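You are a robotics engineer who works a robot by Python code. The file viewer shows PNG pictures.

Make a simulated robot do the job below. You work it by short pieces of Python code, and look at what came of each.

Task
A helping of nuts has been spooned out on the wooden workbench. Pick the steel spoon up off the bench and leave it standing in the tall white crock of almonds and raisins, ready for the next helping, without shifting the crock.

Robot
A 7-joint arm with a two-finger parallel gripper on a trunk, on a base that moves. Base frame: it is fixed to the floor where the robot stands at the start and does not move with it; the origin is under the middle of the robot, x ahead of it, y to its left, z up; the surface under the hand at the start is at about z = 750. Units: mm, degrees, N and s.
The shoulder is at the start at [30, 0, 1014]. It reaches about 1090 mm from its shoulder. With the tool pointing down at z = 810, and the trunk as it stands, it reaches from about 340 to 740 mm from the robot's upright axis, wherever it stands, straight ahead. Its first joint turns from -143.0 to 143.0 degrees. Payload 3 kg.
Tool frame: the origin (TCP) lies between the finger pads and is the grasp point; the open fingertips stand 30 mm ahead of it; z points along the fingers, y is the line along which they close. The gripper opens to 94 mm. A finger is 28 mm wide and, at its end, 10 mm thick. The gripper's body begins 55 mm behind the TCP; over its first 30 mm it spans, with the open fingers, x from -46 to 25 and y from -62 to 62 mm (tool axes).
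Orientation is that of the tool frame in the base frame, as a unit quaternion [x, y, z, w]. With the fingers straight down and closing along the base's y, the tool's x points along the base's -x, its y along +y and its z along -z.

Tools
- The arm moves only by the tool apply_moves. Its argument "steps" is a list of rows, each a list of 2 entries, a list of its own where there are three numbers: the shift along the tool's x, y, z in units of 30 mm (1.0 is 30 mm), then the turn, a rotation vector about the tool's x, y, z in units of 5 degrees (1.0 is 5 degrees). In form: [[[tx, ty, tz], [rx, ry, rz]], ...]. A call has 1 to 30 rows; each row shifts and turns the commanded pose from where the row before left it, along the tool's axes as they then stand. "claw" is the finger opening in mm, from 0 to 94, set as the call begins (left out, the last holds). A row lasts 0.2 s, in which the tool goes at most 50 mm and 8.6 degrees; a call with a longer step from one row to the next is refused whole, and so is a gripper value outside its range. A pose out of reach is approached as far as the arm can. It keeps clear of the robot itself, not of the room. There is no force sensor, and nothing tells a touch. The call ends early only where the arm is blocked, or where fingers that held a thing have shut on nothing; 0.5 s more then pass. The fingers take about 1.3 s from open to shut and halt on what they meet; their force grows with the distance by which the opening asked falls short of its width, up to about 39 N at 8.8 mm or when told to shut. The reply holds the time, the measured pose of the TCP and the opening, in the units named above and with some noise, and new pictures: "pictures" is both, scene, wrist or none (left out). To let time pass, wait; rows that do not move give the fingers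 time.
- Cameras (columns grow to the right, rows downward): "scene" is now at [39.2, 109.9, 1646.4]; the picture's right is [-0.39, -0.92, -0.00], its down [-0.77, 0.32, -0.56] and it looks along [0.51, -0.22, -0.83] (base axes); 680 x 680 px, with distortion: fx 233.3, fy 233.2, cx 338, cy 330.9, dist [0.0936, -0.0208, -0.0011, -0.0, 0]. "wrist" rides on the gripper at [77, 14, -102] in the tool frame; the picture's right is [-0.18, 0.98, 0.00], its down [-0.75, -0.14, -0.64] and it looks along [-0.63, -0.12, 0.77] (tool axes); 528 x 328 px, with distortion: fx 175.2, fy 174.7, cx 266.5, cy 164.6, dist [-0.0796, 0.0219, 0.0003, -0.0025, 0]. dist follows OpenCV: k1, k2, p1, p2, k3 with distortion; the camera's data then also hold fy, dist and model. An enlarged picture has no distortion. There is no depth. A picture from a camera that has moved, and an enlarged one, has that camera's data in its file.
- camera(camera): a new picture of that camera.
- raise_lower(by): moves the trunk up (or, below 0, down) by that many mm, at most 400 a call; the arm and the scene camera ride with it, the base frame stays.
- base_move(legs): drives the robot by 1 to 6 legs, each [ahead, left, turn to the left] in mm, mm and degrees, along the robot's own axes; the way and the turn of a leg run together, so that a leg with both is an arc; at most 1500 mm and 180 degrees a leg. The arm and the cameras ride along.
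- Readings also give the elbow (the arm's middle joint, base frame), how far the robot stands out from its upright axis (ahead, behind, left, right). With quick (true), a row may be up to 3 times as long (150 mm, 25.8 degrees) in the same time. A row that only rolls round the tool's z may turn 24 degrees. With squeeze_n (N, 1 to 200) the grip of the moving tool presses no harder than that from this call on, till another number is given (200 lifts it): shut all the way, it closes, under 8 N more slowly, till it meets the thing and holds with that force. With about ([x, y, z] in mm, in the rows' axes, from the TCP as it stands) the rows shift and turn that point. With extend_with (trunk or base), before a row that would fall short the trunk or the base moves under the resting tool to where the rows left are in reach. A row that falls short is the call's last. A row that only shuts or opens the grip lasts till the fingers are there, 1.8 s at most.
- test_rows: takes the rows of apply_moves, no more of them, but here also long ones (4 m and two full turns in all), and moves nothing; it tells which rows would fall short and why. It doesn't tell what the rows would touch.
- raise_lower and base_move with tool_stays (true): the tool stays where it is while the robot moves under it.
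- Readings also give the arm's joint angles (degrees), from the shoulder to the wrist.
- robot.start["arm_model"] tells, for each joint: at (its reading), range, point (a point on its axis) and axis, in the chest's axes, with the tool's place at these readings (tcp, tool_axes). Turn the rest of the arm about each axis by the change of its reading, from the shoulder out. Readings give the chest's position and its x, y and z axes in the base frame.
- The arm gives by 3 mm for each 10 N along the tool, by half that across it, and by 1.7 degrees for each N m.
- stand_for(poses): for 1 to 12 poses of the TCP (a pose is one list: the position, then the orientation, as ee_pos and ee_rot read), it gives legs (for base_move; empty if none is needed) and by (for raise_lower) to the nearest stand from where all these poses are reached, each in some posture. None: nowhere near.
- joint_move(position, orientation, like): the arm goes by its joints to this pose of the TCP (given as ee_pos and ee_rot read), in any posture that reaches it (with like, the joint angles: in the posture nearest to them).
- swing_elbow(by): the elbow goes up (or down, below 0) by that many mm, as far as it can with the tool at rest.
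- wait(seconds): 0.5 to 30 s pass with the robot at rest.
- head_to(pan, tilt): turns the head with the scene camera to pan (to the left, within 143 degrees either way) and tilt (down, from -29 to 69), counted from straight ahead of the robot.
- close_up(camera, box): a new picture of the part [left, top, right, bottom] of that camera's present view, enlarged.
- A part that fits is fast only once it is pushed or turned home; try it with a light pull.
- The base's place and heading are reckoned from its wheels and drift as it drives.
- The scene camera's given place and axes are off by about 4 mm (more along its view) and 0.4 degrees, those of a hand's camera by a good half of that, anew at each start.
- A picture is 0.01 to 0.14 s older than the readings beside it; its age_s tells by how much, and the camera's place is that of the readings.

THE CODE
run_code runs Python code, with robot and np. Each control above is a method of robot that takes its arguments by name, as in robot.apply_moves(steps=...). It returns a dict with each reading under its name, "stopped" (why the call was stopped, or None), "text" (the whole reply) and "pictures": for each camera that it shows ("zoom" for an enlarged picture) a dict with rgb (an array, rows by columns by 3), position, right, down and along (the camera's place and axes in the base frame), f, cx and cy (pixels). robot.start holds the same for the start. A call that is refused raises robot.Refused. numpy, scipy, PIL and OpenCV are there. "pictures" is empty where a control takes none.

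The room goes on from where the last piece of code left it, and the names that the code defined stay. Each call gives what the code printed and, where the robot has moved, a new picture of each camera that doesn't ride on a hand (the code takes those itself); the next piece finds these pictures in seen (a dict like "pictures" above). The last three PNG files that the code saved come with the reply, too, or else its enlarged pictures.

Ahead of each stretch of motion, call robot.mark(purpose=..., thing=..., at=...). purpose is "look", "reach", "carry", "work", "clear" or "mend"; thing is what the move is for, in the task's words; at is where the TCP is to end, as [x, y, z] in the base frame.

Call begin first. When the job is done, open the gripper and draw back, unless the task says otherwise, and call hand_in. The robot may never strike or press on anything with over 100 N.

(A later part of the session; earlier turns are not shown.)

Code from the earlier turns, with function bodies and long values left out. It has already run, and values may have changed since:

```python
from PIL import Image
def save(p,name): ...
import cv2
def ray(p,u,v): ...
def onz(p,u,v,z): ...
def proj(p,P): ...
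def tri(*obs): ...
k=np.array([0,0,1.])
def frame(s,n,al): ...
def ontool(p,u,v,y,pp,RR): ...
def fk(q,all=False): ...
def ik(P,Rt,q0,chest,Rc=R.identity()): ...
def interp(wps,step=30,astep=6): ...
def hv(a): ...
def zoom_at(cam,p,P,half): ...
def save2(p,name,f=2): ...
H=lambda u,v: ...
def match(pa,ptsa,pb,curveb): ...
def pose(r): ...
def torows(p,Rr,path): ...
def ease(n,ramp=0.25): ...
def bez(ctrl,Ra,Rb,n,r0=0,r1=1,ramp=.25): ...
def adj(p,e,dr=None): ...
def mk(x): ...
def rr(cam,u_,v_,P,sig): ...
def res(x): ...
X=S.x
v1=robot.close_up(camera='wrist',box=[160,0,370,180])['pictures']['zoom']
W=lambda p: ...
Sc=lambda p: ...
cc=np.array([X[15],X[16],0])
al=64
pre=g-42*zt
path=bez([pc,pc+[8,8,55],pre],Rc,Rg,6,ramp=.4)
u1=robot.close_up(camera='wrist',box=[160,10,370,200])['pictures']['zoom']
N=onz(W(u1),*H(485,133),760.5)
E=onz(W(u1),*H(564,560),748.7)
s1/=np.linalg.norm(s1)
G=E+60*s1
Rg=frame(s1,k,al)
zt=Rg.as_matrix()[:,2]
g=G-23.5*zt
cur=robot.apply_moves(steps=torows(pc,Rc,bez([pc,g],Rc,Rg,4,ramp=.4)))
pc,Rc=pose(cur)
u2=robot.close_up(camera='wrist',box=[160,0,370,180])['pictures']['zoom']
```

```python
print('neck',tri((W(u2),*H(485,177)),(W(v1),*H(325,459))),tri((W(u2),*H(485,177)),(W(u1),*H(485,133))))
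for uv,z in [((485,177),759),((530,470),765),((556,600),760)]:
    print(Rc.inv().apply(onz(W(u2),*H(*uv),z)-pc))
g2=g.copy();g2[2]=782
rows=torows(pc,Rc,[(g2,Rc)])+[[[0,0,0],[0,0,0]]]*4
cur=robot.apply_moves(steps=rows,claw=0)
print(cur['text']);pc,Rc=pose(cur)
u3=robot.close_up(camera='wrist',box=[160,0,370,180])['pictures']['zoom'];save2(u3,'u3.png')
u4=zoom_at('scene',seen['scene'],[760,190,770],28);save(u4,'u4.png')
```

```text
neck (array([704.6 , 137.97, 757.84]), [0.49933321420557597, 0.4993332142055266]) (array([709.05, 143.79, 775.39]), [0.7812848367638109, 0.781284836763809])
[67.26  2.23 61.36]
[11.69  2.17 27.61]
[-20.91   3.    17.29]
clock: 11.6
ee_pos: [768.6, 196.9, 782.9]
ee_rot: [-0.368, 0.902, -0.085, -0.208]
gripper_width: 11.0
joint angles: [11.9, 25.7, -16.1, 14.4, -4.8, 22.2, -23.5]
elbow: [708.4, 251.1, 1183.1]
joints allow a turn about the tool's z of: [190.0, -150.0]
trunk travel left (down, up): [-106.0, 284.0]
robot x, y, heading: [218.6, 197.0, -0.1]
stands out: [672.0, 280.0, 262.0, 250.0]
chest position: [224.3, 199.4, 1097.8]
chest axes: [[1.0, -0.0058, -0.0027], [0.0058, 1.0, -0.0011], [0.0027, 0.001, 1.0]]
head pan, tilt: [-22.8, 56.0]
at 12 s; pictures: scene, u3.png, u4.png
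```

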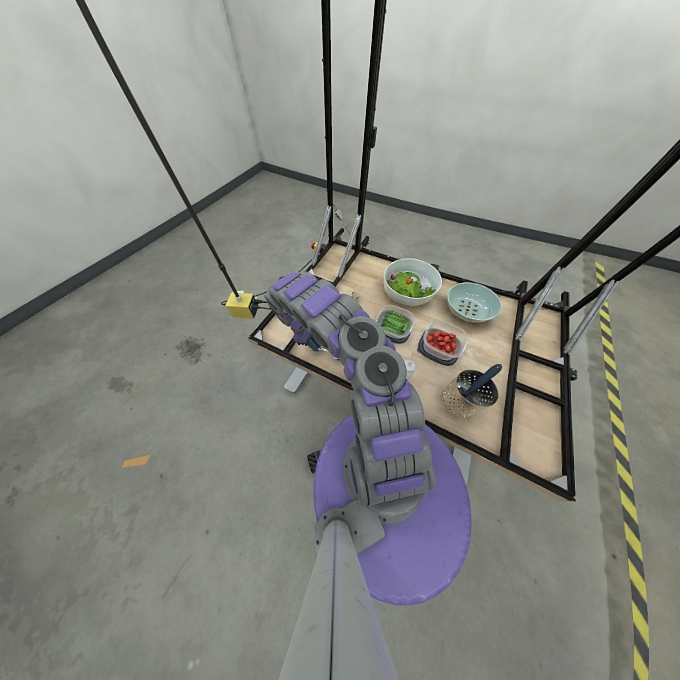

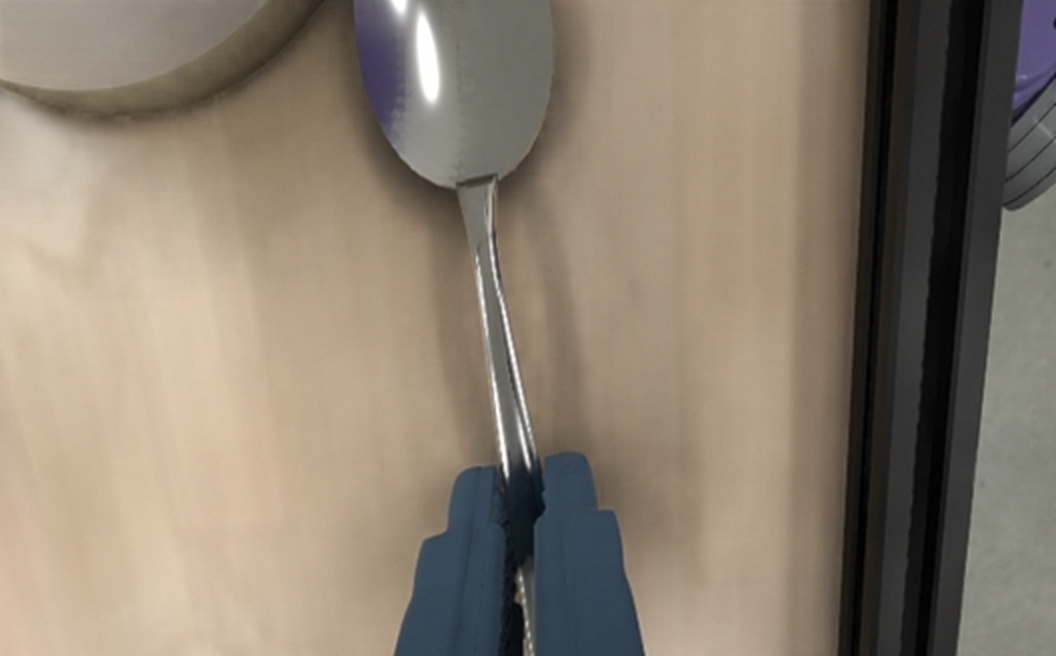

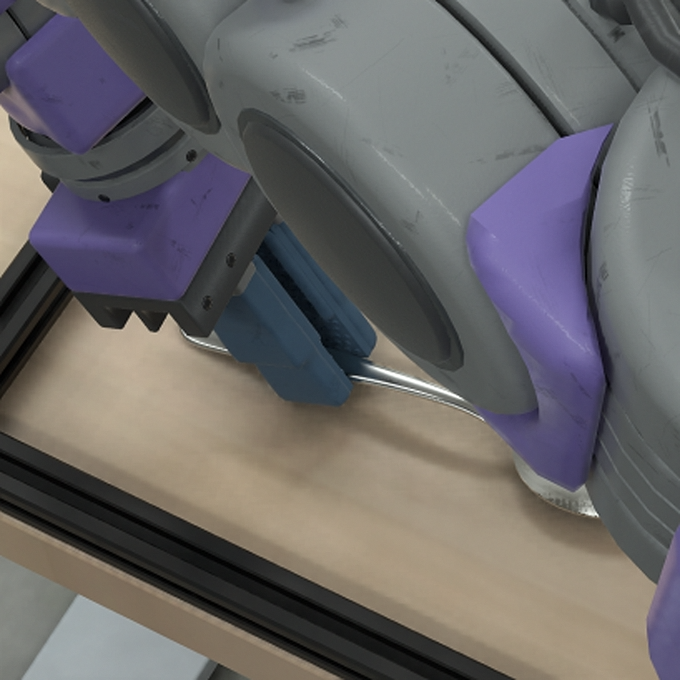

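```python
yv=np.cross(k,s1);Nn=np.array([705.4,137.5,759])
spw=[Nn,Nn+61*s1+k,Nn+30*s1+22*yv,Nn+30*s1-22*yv,Nn+50*s1+15*yv,Nn+50*s1-15*yv,Nn+12*s1+17*yv,Nn+12*s1-17*yv,Nn+28*s1-11*k,Nn-135*s1-10*k]
spt=Rc.inv().apply(np.array(spw)-pc);spt[:,1]-=spt[0,1];print(spt[[0,1,-1]])
h=hv(243);Ri=frame(-k,h,al)
tipA=cc-12*h+888*k;pA=tipA-Ri.apply(spt[1]);print(pA)
path=bez([pc,pc+[0,22,130],[745,185,1075],pA+[8,25,75],pA],Rc,Ri,22,r0=.08,r1=.9,ramp=.22)
def clr(P):
    rr_=np.hypot(*(P[:2]-cc[:2]));return np.hypot(max(abs(rr_-69.5)-3.5,0),max(P[2]-886,0))
q=np.array(cur['joint angles'])
for P,Q in path:
    w=P+Q.apply(spt);q,e=ik(P,Q,q,np.array(cur['chest position']))
    print(P.round(),w[1].round(),'clear',round(min(clr(x) for x in w)),'cam',round(clr(P+Q.apply([77,14,-102]))),q.round(),round(e,1))
rows=torows(pc,Rc,path);print(max(np.linalg.norm(x[0]) for x in rows)*30,max(np.linalg.norm(x[1]) for x in rows)*5)
print(robot.test_rows(steps=torows(pc,Rc,path+[(pA-110*k,Ri)]))['text'])
```

```text
[[ 67.49   0.    59.47]
 [122.76  -0.01  85.29]
 [-58.26   0.02   9.33]]
[ 673.58    6.67 1035.72]
[769. 197. 785.] [663.  94. 763.] clear 2 cam 115 [  4.  28.  -8.   8. -12.  29. -29.] 0.0
[769. 199. 793.] [663.  95. 770.] clear 3 cam 118 [  5.  27.  -9.   9. -11.  29. -29.] 0.0
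[768. 200. 806.] [663.  97. 783.] clear 4 cam 123 [  5.  26. -10.  10.  -9.  28. -28.] 0.0
[768. 202. 824.] [663.  98. 797.] clear 6 cam 128 [  7.  25. -11.  12.  -5.  27. -29.] 0.0
[766. 202. 848.] [666. 100. 805.] clear 9 cam 130 [  8.  22. -13.  15.   2.  23. -33.] 0.0
[764. 201. 873.] [669. 102. 815.] clear 11 cam 134 [  8.  20. -12.  18.   8.  20. -40.] 0.0
[762. 198. 898.] [672. 103. 825.] clear 13 cam 140 [  8.  18. -10.  20.  14.  17. -49.] 0.0
[758. 194. 923.] [676. 104. 836.] clear 14 cam 148 [  8.  16.  -7.  22.  18.  15. -59.] 0.0
[754. 187. 947.] [679. 104. 847.] clear 15 cam 157 [  9.  15.  -4.  24.  20.  14. -70.] 0.0
[749. 178. 970.] [683. 104. 858.] clear 15 cam 166 [ 10.  13.   0.  25.  22.  13. -80.] 0.0
[743. 167. 992.] [686. 102. 870.] clear 13 cam 176 [ 13.  13.   5.  26.  22.  12. -89.] 0.0
[ 736.  153. 1012.] [688.  99. 881.] clear 10 cam 184 [ 16.  12.   8.  27.  22.  13. -98.] 0.0
[ 729.  138. 1030.] [691.  95. 892.] clear 9 cam 191 [  19.   11.   12.   27.   21.   13. -105.] 0.0
[ 720.  120. 1046.] [692.  89. 903.] clear 17 cam 193 [  23.   11.   15.   27.   21.   15. -112.] 0.0
[ 711.  100. 1059.] [694.  82. 911.] clear 25 cam 190 [  27.   11.   17.   27.   20.   16. -118.] 0.0
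[ 702.   78. 1067.] [694.  73. 918.] clear 32 cam 183 [  31.   11.   19.   27.   20.   19. -124.] 0.0
[ 692.   54. 1069.] [694.  63. 920.] clear 38 cam 172 [  34.   12.   21.   26.   20.   21. -129.] 0.0
[ 684.   33. 1065.] [694.  54. 917.] clear 40 cam 158 [  36.   13.   22.   25.   21.   24. -133.] 0.0
[ 678.   19. 1055.] [688.  39. 907.] clear 46 cam 154 [  37.   14.   22.   24.   20.   24. -134.] 0.0
[ 675.   11. 1045.] [685.  31. 897.] clear 48 cam 147 [  37.   14.   22.   24.   20.   25. -135.] 0.0
[ 674.    8. 1038.] [684.  28. 890.] clear 48 cam 142 [  37.   15.   22.   24.   20.   25. -136.] 0.0
[ 674.    7. 1036.] [684.  27. 888.] clear 48 cam 141 [  37.   15.   22.   24.   20.   25. -136.] 0.0
25.296974854263794 6.499018146143623
every row is in reach
at 12 s; pictures: scene
```

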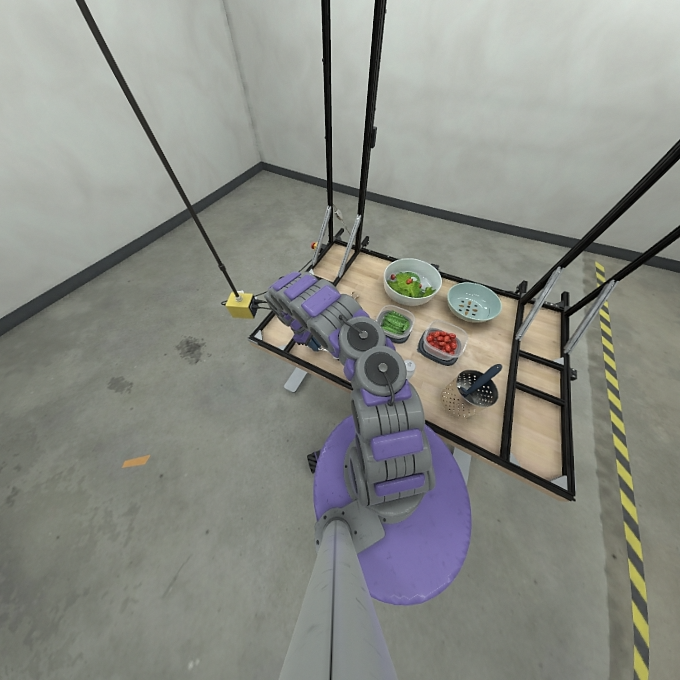

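```python
path=bez([pc,pc+[0,45,125],[745,205,1095],pA+[8,25,75],pA],Rc,Ri,21,r0=.07,r1=.9,ramp=.2)
print([round(min(clr(x) for x in P+Q.apply(spt))) for P,Q in path])
rows=torows(pc,Rc,path)
t=robot.test_rows(steps=rows)['text'];print(t);assert 'every row' in t
robot.mark(purpose='carry',thing='steel spoon',at=list(map(float,pA-95*k)))
cur=robot.apply_moves(steps=rows)
print(cur['text']);pc,Rc=pose(cur)
w4=robot.camera(camera='wrist')['pictures']['wrist']; save2(w4,'w4.png')
t1=robot.close_up(camera='wrist',box=[160,0,370,180])['pictures']['zoom'];save2(t1,'t1.png')
t2=zoom_at('scene',seen['scene'],[660,0,930],55);save(t2,'t2.png')
```

```text
[2, 5, 9, 15, 20, 24, 27, 29, 30, 28, 25, 22, 24, 29, 35, 39, 40, 45, 48, 48, 48]
every row is in reach
clock: 17.2
ee_pos: [670.8, 7.2, 1033.4]
ee_rot: [-0.443, 0.722, 0.276, 0.454]
gripper_width: 11.0
joint angles: [21.3, 13.2, 36.6, 20.7, -0.7, 25.7, -125.5]
elbow: [406.0, -131.3, 1285.7]
joints allow a turn about the tool's z of: [320.0, -40.0]
trunk travel left (down, up): [-105.0, 285.0]
robot x, y, heading: [218.6, 197.0, -0.1]
stands out: [478.0, 279.0, 262.0, 438.0]
chest position: [224.3, 195.4, 1097.6]
chest axes: [[1.0, -0.0058, -0.0016], [0.0058, 1.0, 0.0019], [0.0016, -0.0019, 1.0]]
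head pan, tilt: [-22.8, 56.0]
at 17 s; pictures: scene, w4.png, t1.png, t2.png
```

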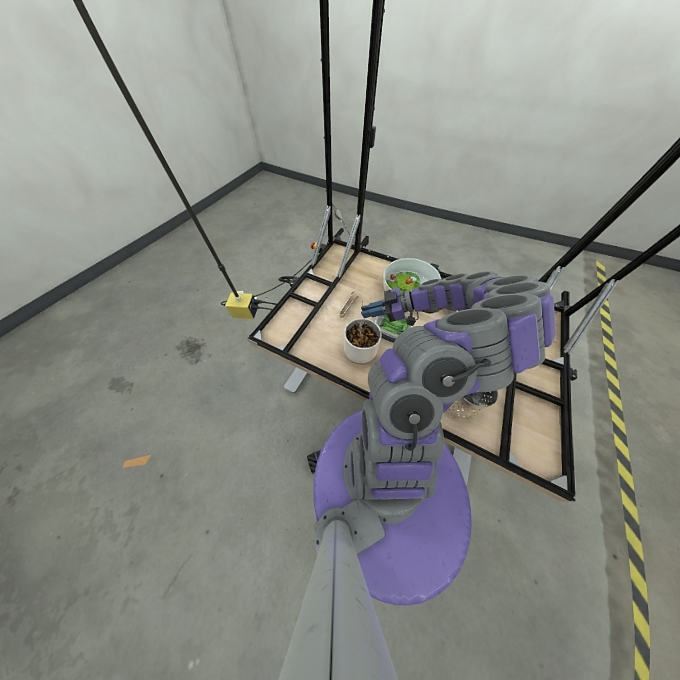

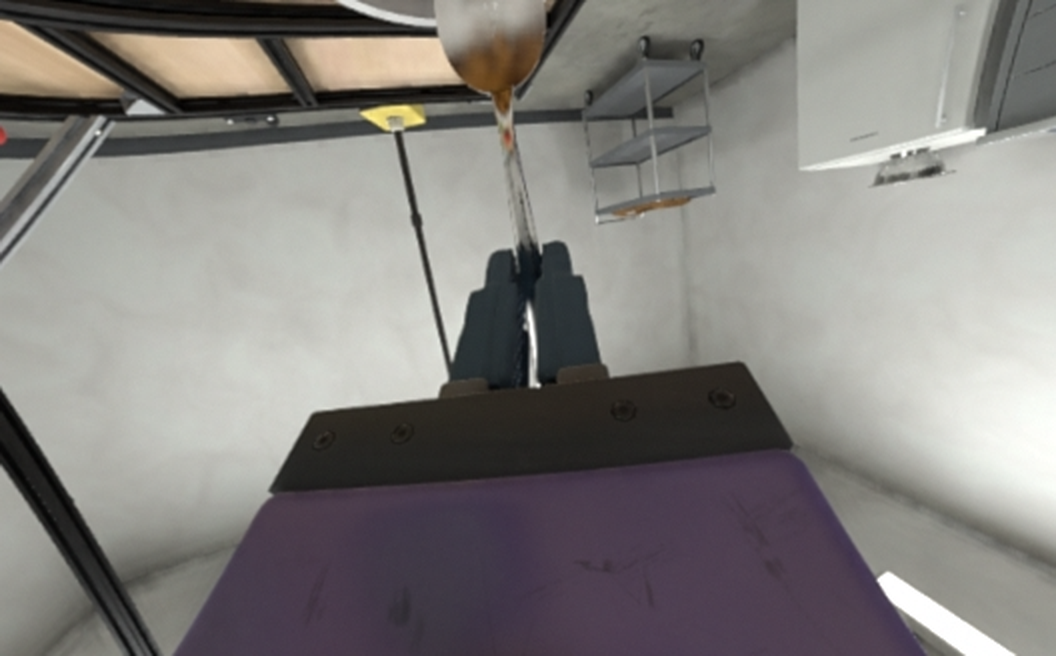

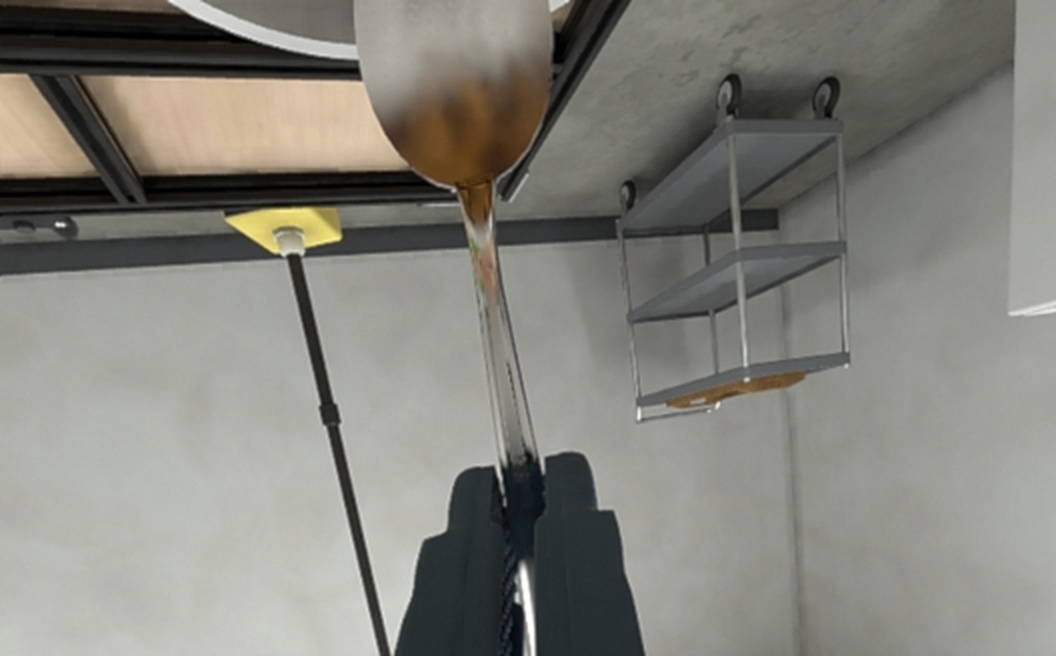

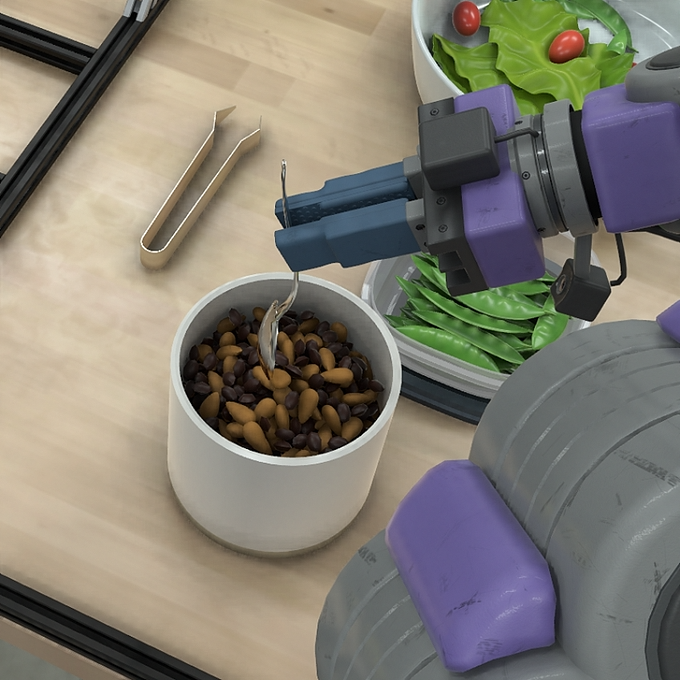

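```python
pcmd,Rcmd=pc.copy(),Rc
robot.mark(purpose='work',thing='steel spoon into the crock of almonds and raisins',at=list(map(float,pc-95*k)))
def go(path,**kw):
    global pcmd,Rcmd,cur,pc,Rc
    cur=robot.apply_moves(steps=torows(pcmd,Rcmd,path),**kw)
    pcmd,Rcmd=path[-1];pc,Rc=pose(cur)
    print('t',cur['clock'],'stopped',cur['stopped'],'pos',pc,'dev',pc-pcmd,'rot dev',np.degrees((Rcmd.inv()*Rc).as_rotvec()),'w',cur['gripper_width'],'tip',pc+Rc.apply(spt[1]),cur['joint angles'],cur['elbow'])
def look():
    global ta,tb
    ta=robot.close_up(camera='wrist',box=[160,0,370,180])['pictures']['zoom'];save2(ta,'ta.png')
    tb=robot.close_up(camera='scene',box=[328,296,400,368])['pictures']['zoom'];save(tb,'tb.png')
look();tb0=tb;save(tb0,'tb0.png')
go(bez([pcmd,pcmd-52*k],Rcmd,Rcmd,10,ramp=.2))
look()
```

```text
t 19.7 stopped None pos [669.3   7.1 980.9] dev [-1.5 -0.1 -0.5] rot dev [-0.05  0.03 -0.08] w 11.1 tip [680.47  27.51 833.24] [27.9, 16.6, 30.0, 22.1, 11.8, 24.3, -137.1] [432.4, -142.7, 1264.0]
at 20 s; pictures: scene, tb0.png, ta.png, tb.png
```

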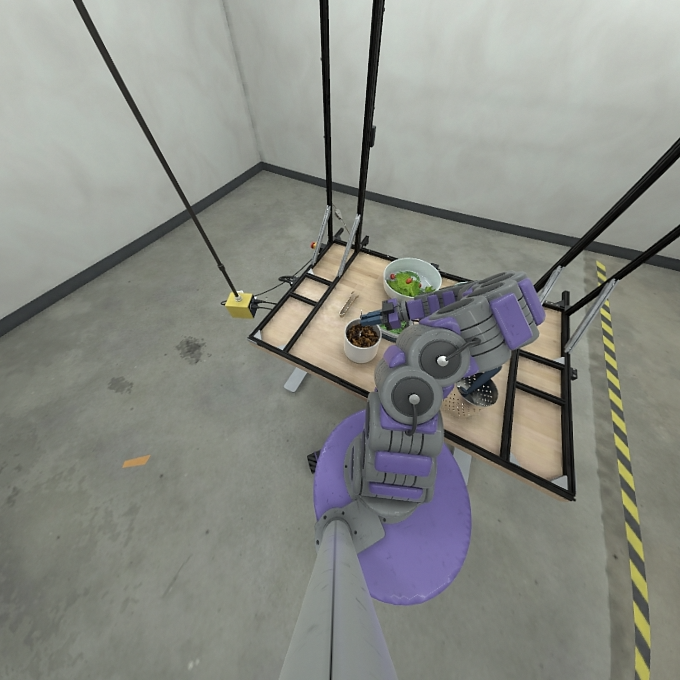

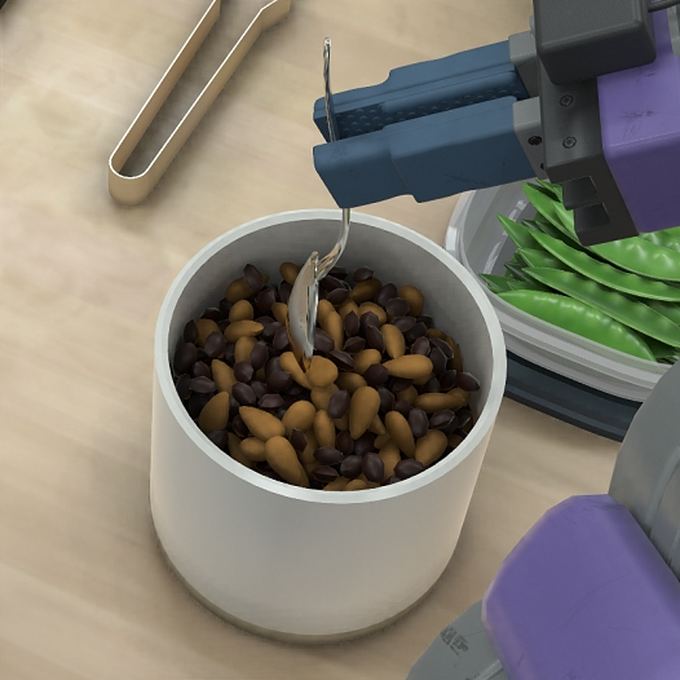

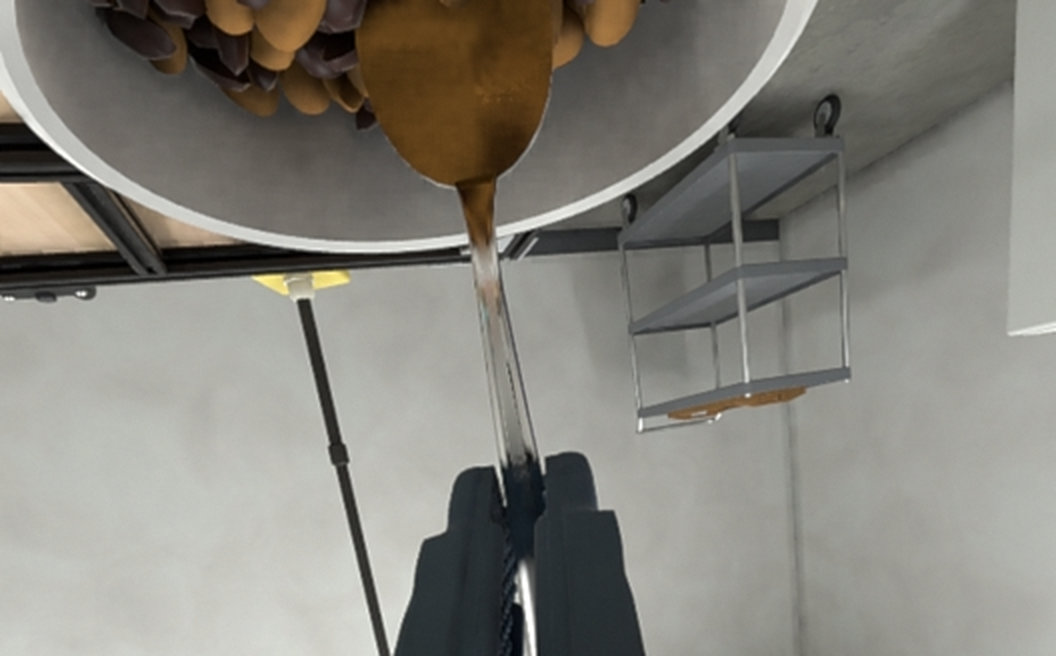

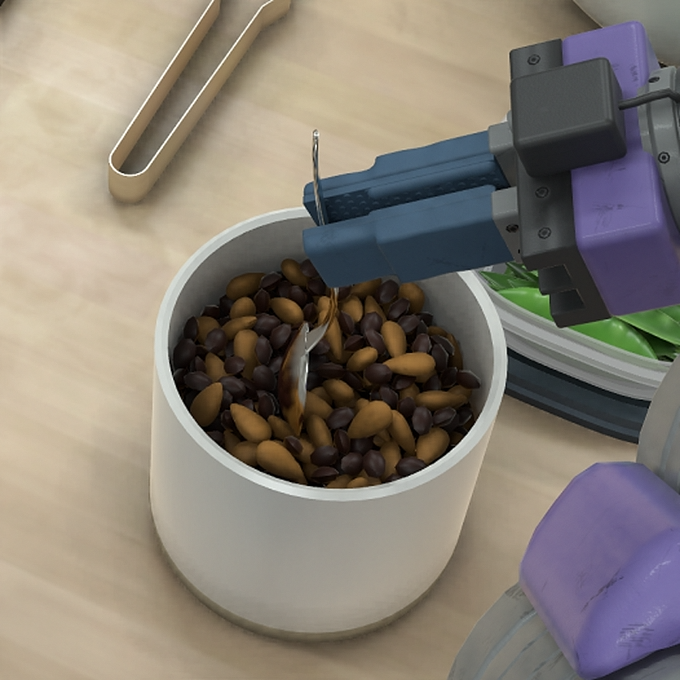

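```python
go(bez([pcmd,pcmd-34*k],Rcmd,Rcmd,9,ramp=.2))
look()
```

```text
t 25.1 stopped None pos [669.6   6.9 948.3] dev [-1.2 -0.3  0.9] rot dev [0.06 0.19 0.03] w 11.1 tip [680.52  26.99 800.58] [27.7, 18.5, 29.0, 21.7, 15.6, 24.1, -142.3] [450.0, -145.2, 1242.2]
at 25 s; pictures: scene, ta.png, tb.png
```

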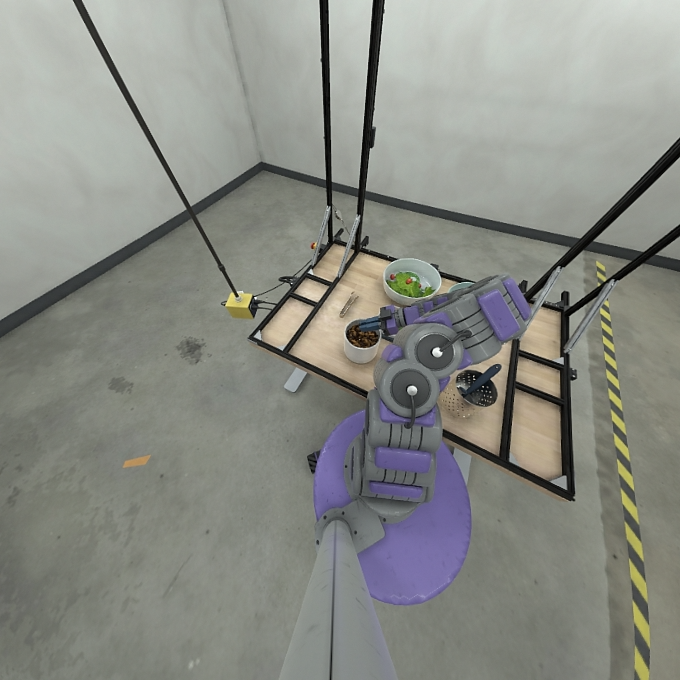

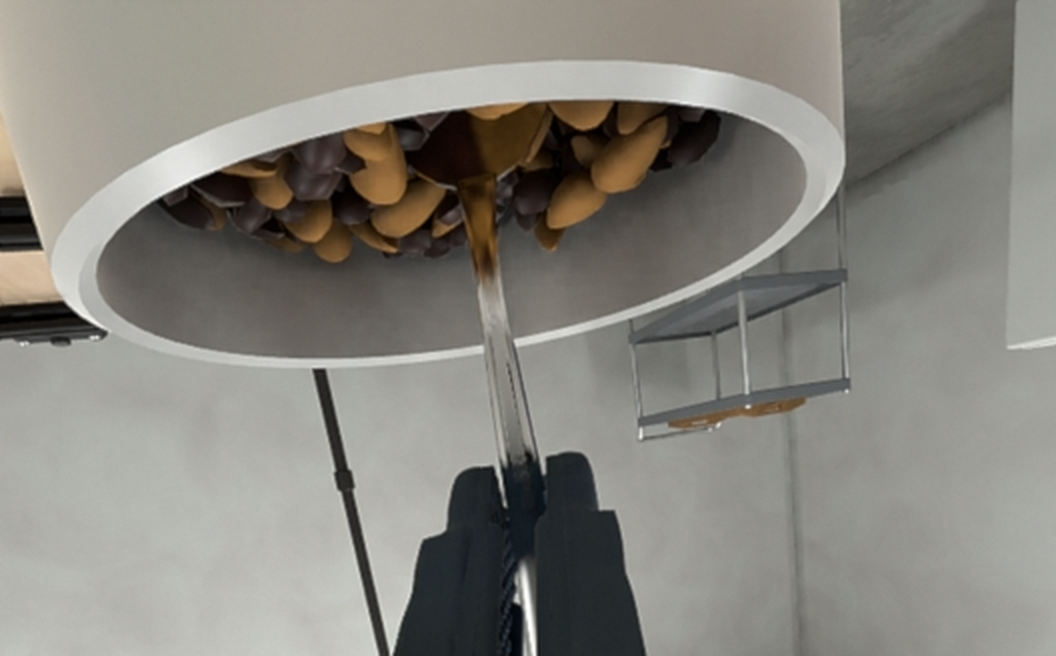

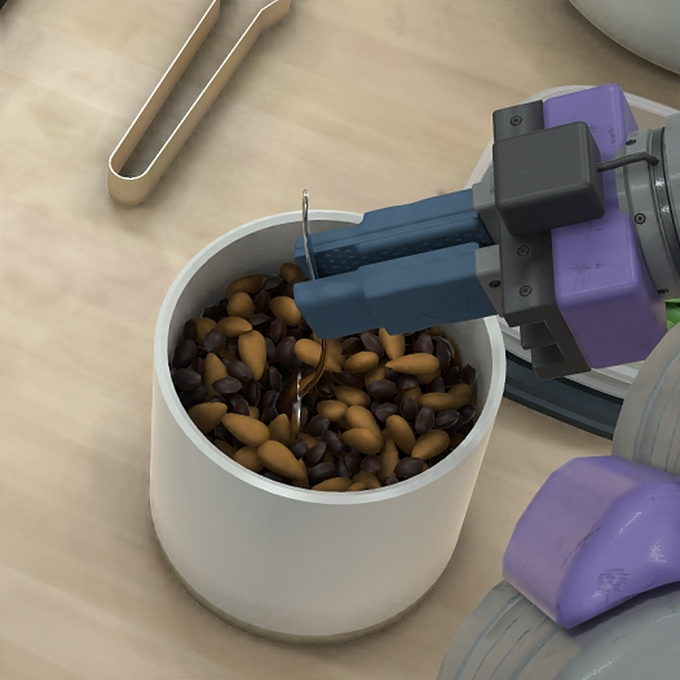

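```python
robot.mark(purpose='work',thing='steel spoon into the crock of almonds and raisins',at=list(map(float,pcmd-22*k)))
go(bez([pcmd,pcmd-22*k],Rcmd,Rcmd,7,ramp=.2))
look()
```

```text
t 27.3 stopped None pos [670.3   6.3 926.3] dev [-0.5 -0.9  0.9] rot dev [ 0.05 -0.08 -0.03] w 11.2 tip [681.64  26.96 778.69] [25.7, 19.7, 30.0, 21.0, 16.4, 24.3, -144.8] [456.9, -145.1, 1224.4]
at 27 s; pictures: scene, ta.png, tb.png
```

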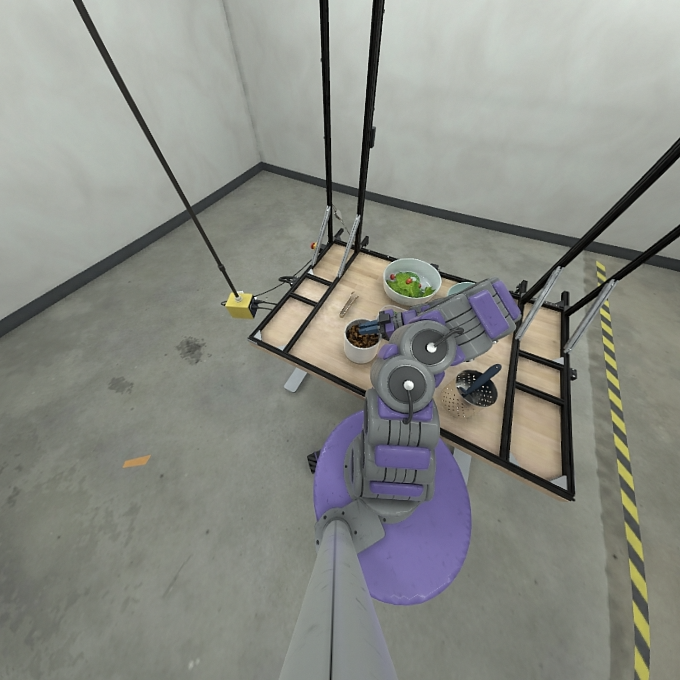

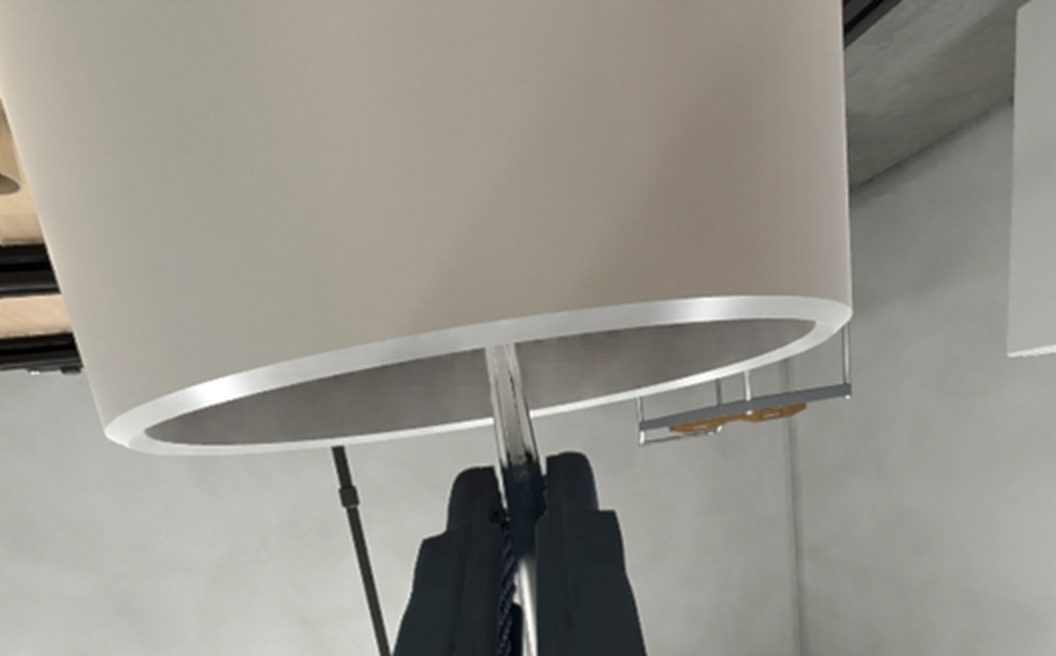

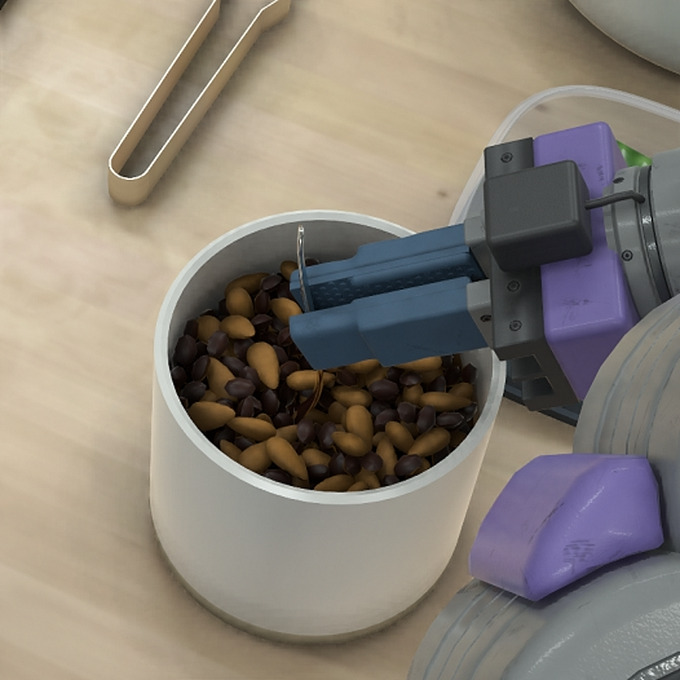

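```python
zt=Rcmd.as_matrix()[:,2]
end=pcmd-100*zt+45*k
path=[(pcmd,Rcmd)]*3+bez([pcmd,pcmd-60*zt,end],Rcmd,Rcmd,8,ramp=.35)
t=robot.test_rows(steps=torows(pcmd,Rcmd,path))['text'];print(t,end);assert 'every row' in t
robot.mark(purpose='clear',thing='steel spoon',at=list(map(float,end)))
go(path,claw=70)
look();tb1=tb
```

```text
every row is in reach [ 629.69  -72.89 1013.93]
t 34.1 stopped None pos [ 628.3  -75.8 1013.1] dev [-1.39 -2.91 -0.83] rot dev [-0.15  0.17  0.17] w 69.9 tip [638.7  -55.39 865.39] [32.8, 17.0, 28.7, 18.2, 10.7, 30.1, -136.3] [402.3, -170.5, 1284.6]
at 34 s; pictures: scene, ta.png, tb.png
```

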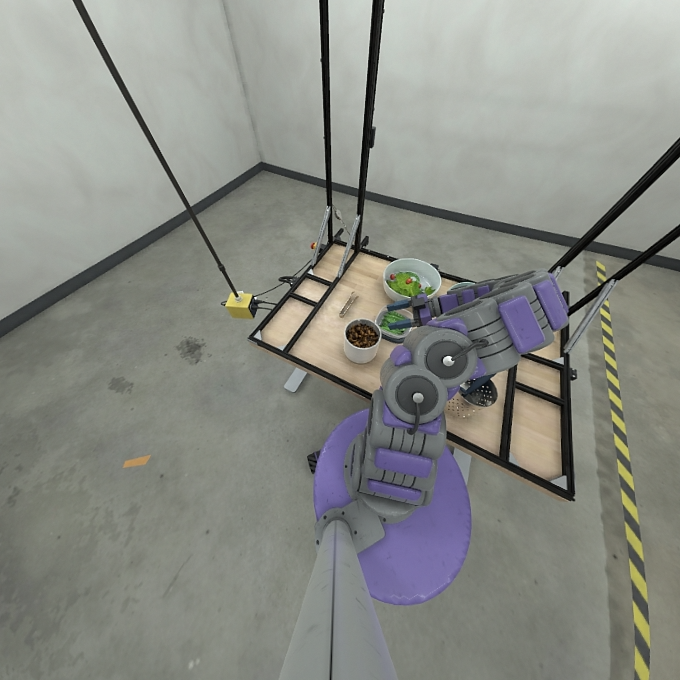

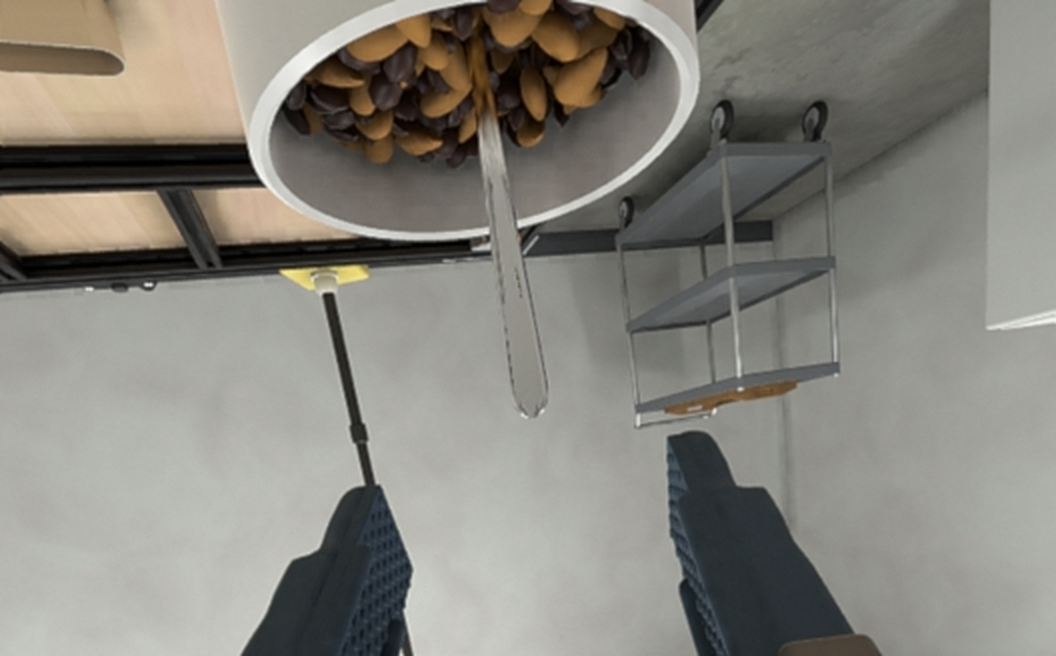

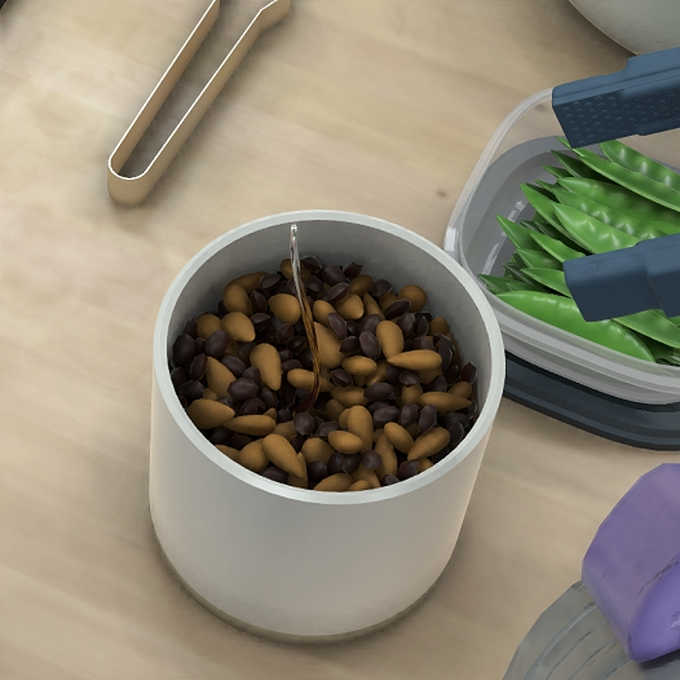

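```python
print('handle top',tri((W(ta),*H(531,417)),(Sc(tb),294,225)))
robot.wait(seconds=2)
look()
an=np.linspace(0,2*np.pi,36,endpoint=False)
ring=np.stack([X[15]+X[18]*np.cos(an),X[16]+X[18]*np.sin(an),X[17]+0*an],1)
im=tb['rgb'].copy()
for uv in proj(Sc(tb),ring): cv2.circle(im,(int(round(uv[0])),int(round(uv[1]))),2,(255,0,0),-1)
Image.fromarray(im).save('tb.png')
f=robot.close_up(camera='scene',box=[270,220,520,450])['pictures']['zoom'];save(f,'f.png')
```

```text
handle top (array([687.52,  34.85, 970.68]), [0.7969819389352142, 0.7969819389353819])
at 40 s; pictures: scene, ta.png, tb.png, f.png
```

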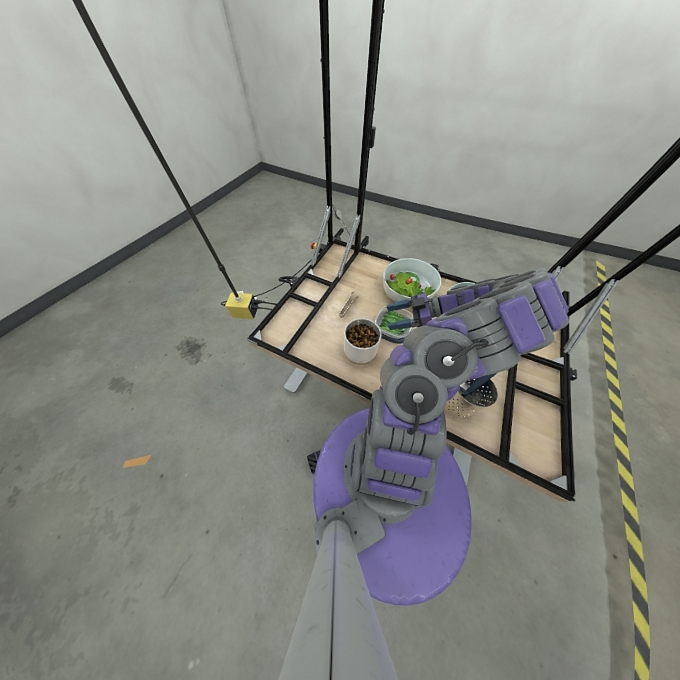

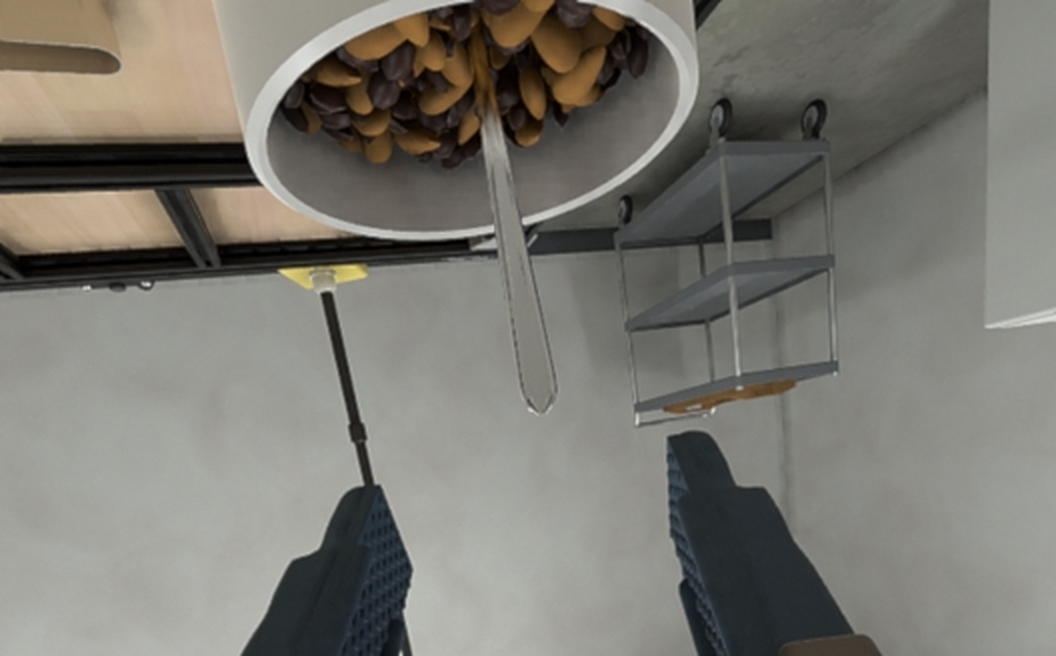

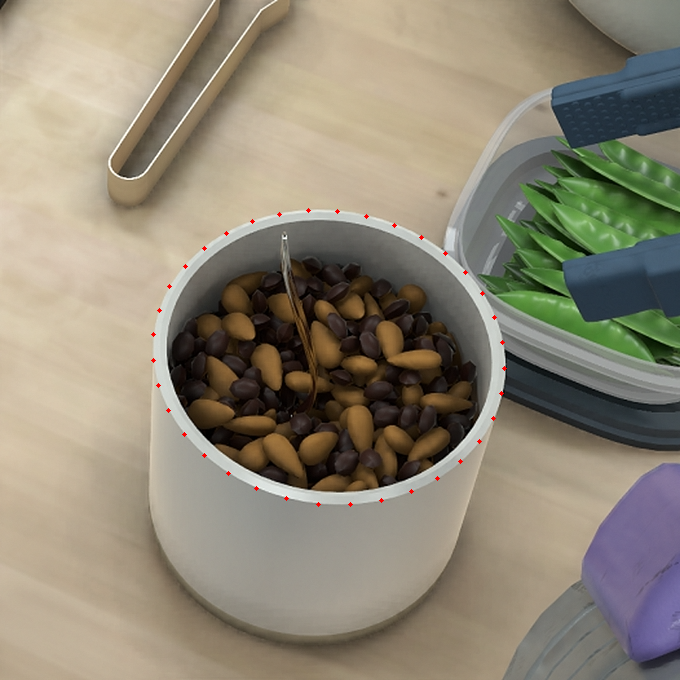

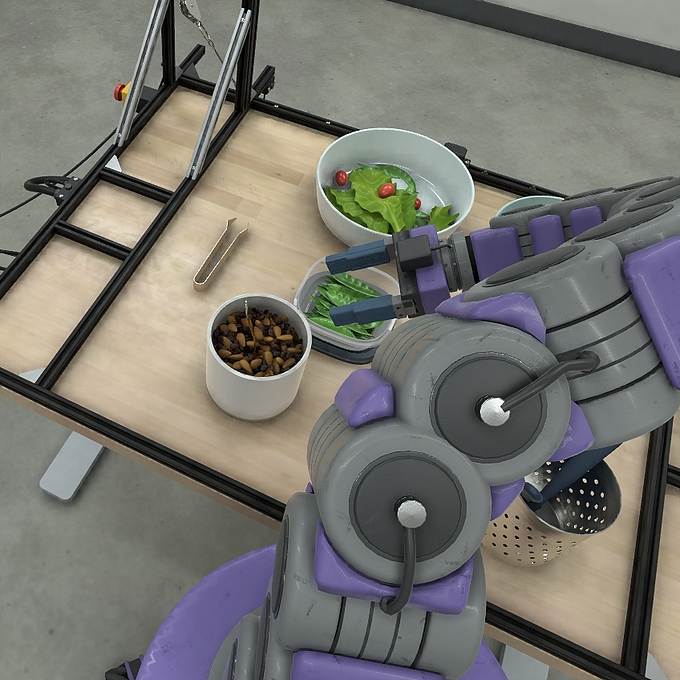

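```python
print('handle top',tri((W(ta),*H(541,414)),(Sc(tb),284,233)))
robot.wait(seconds=4)
look()
```

```text
handle top (array([685.65,  39.99, 970.16]), [1.0890265117190878, 1.089026511718862])
at 48 s; pictures: scene, ta.png, tb.png
```

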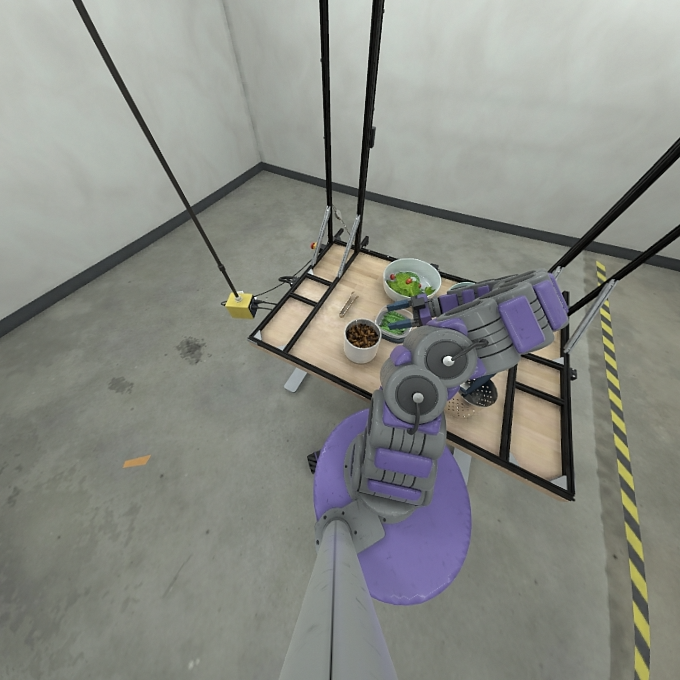

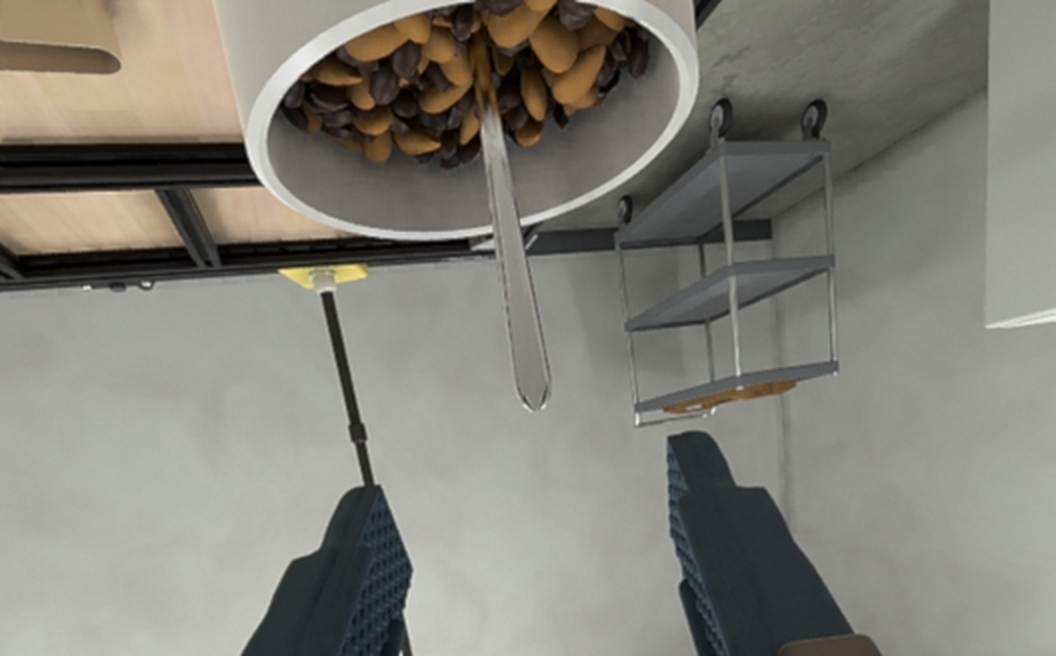

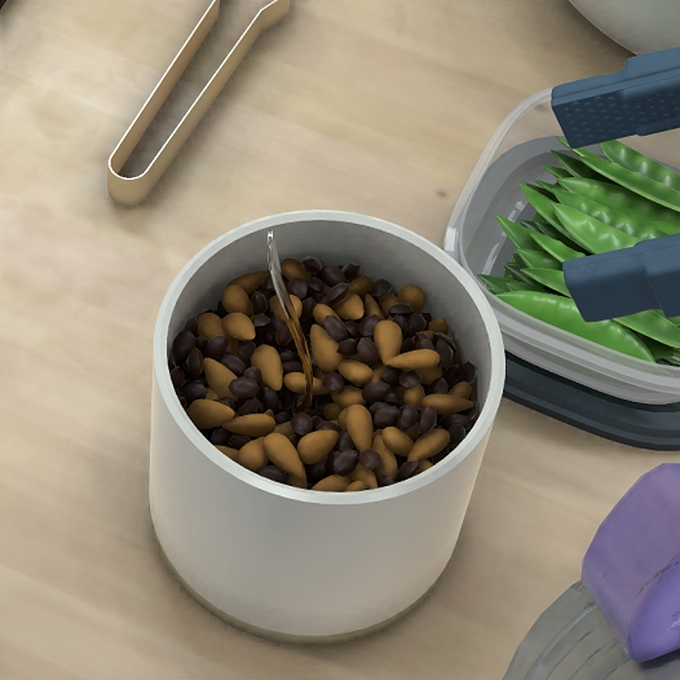

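Request:
hand_in()

```text
Handed in.
```

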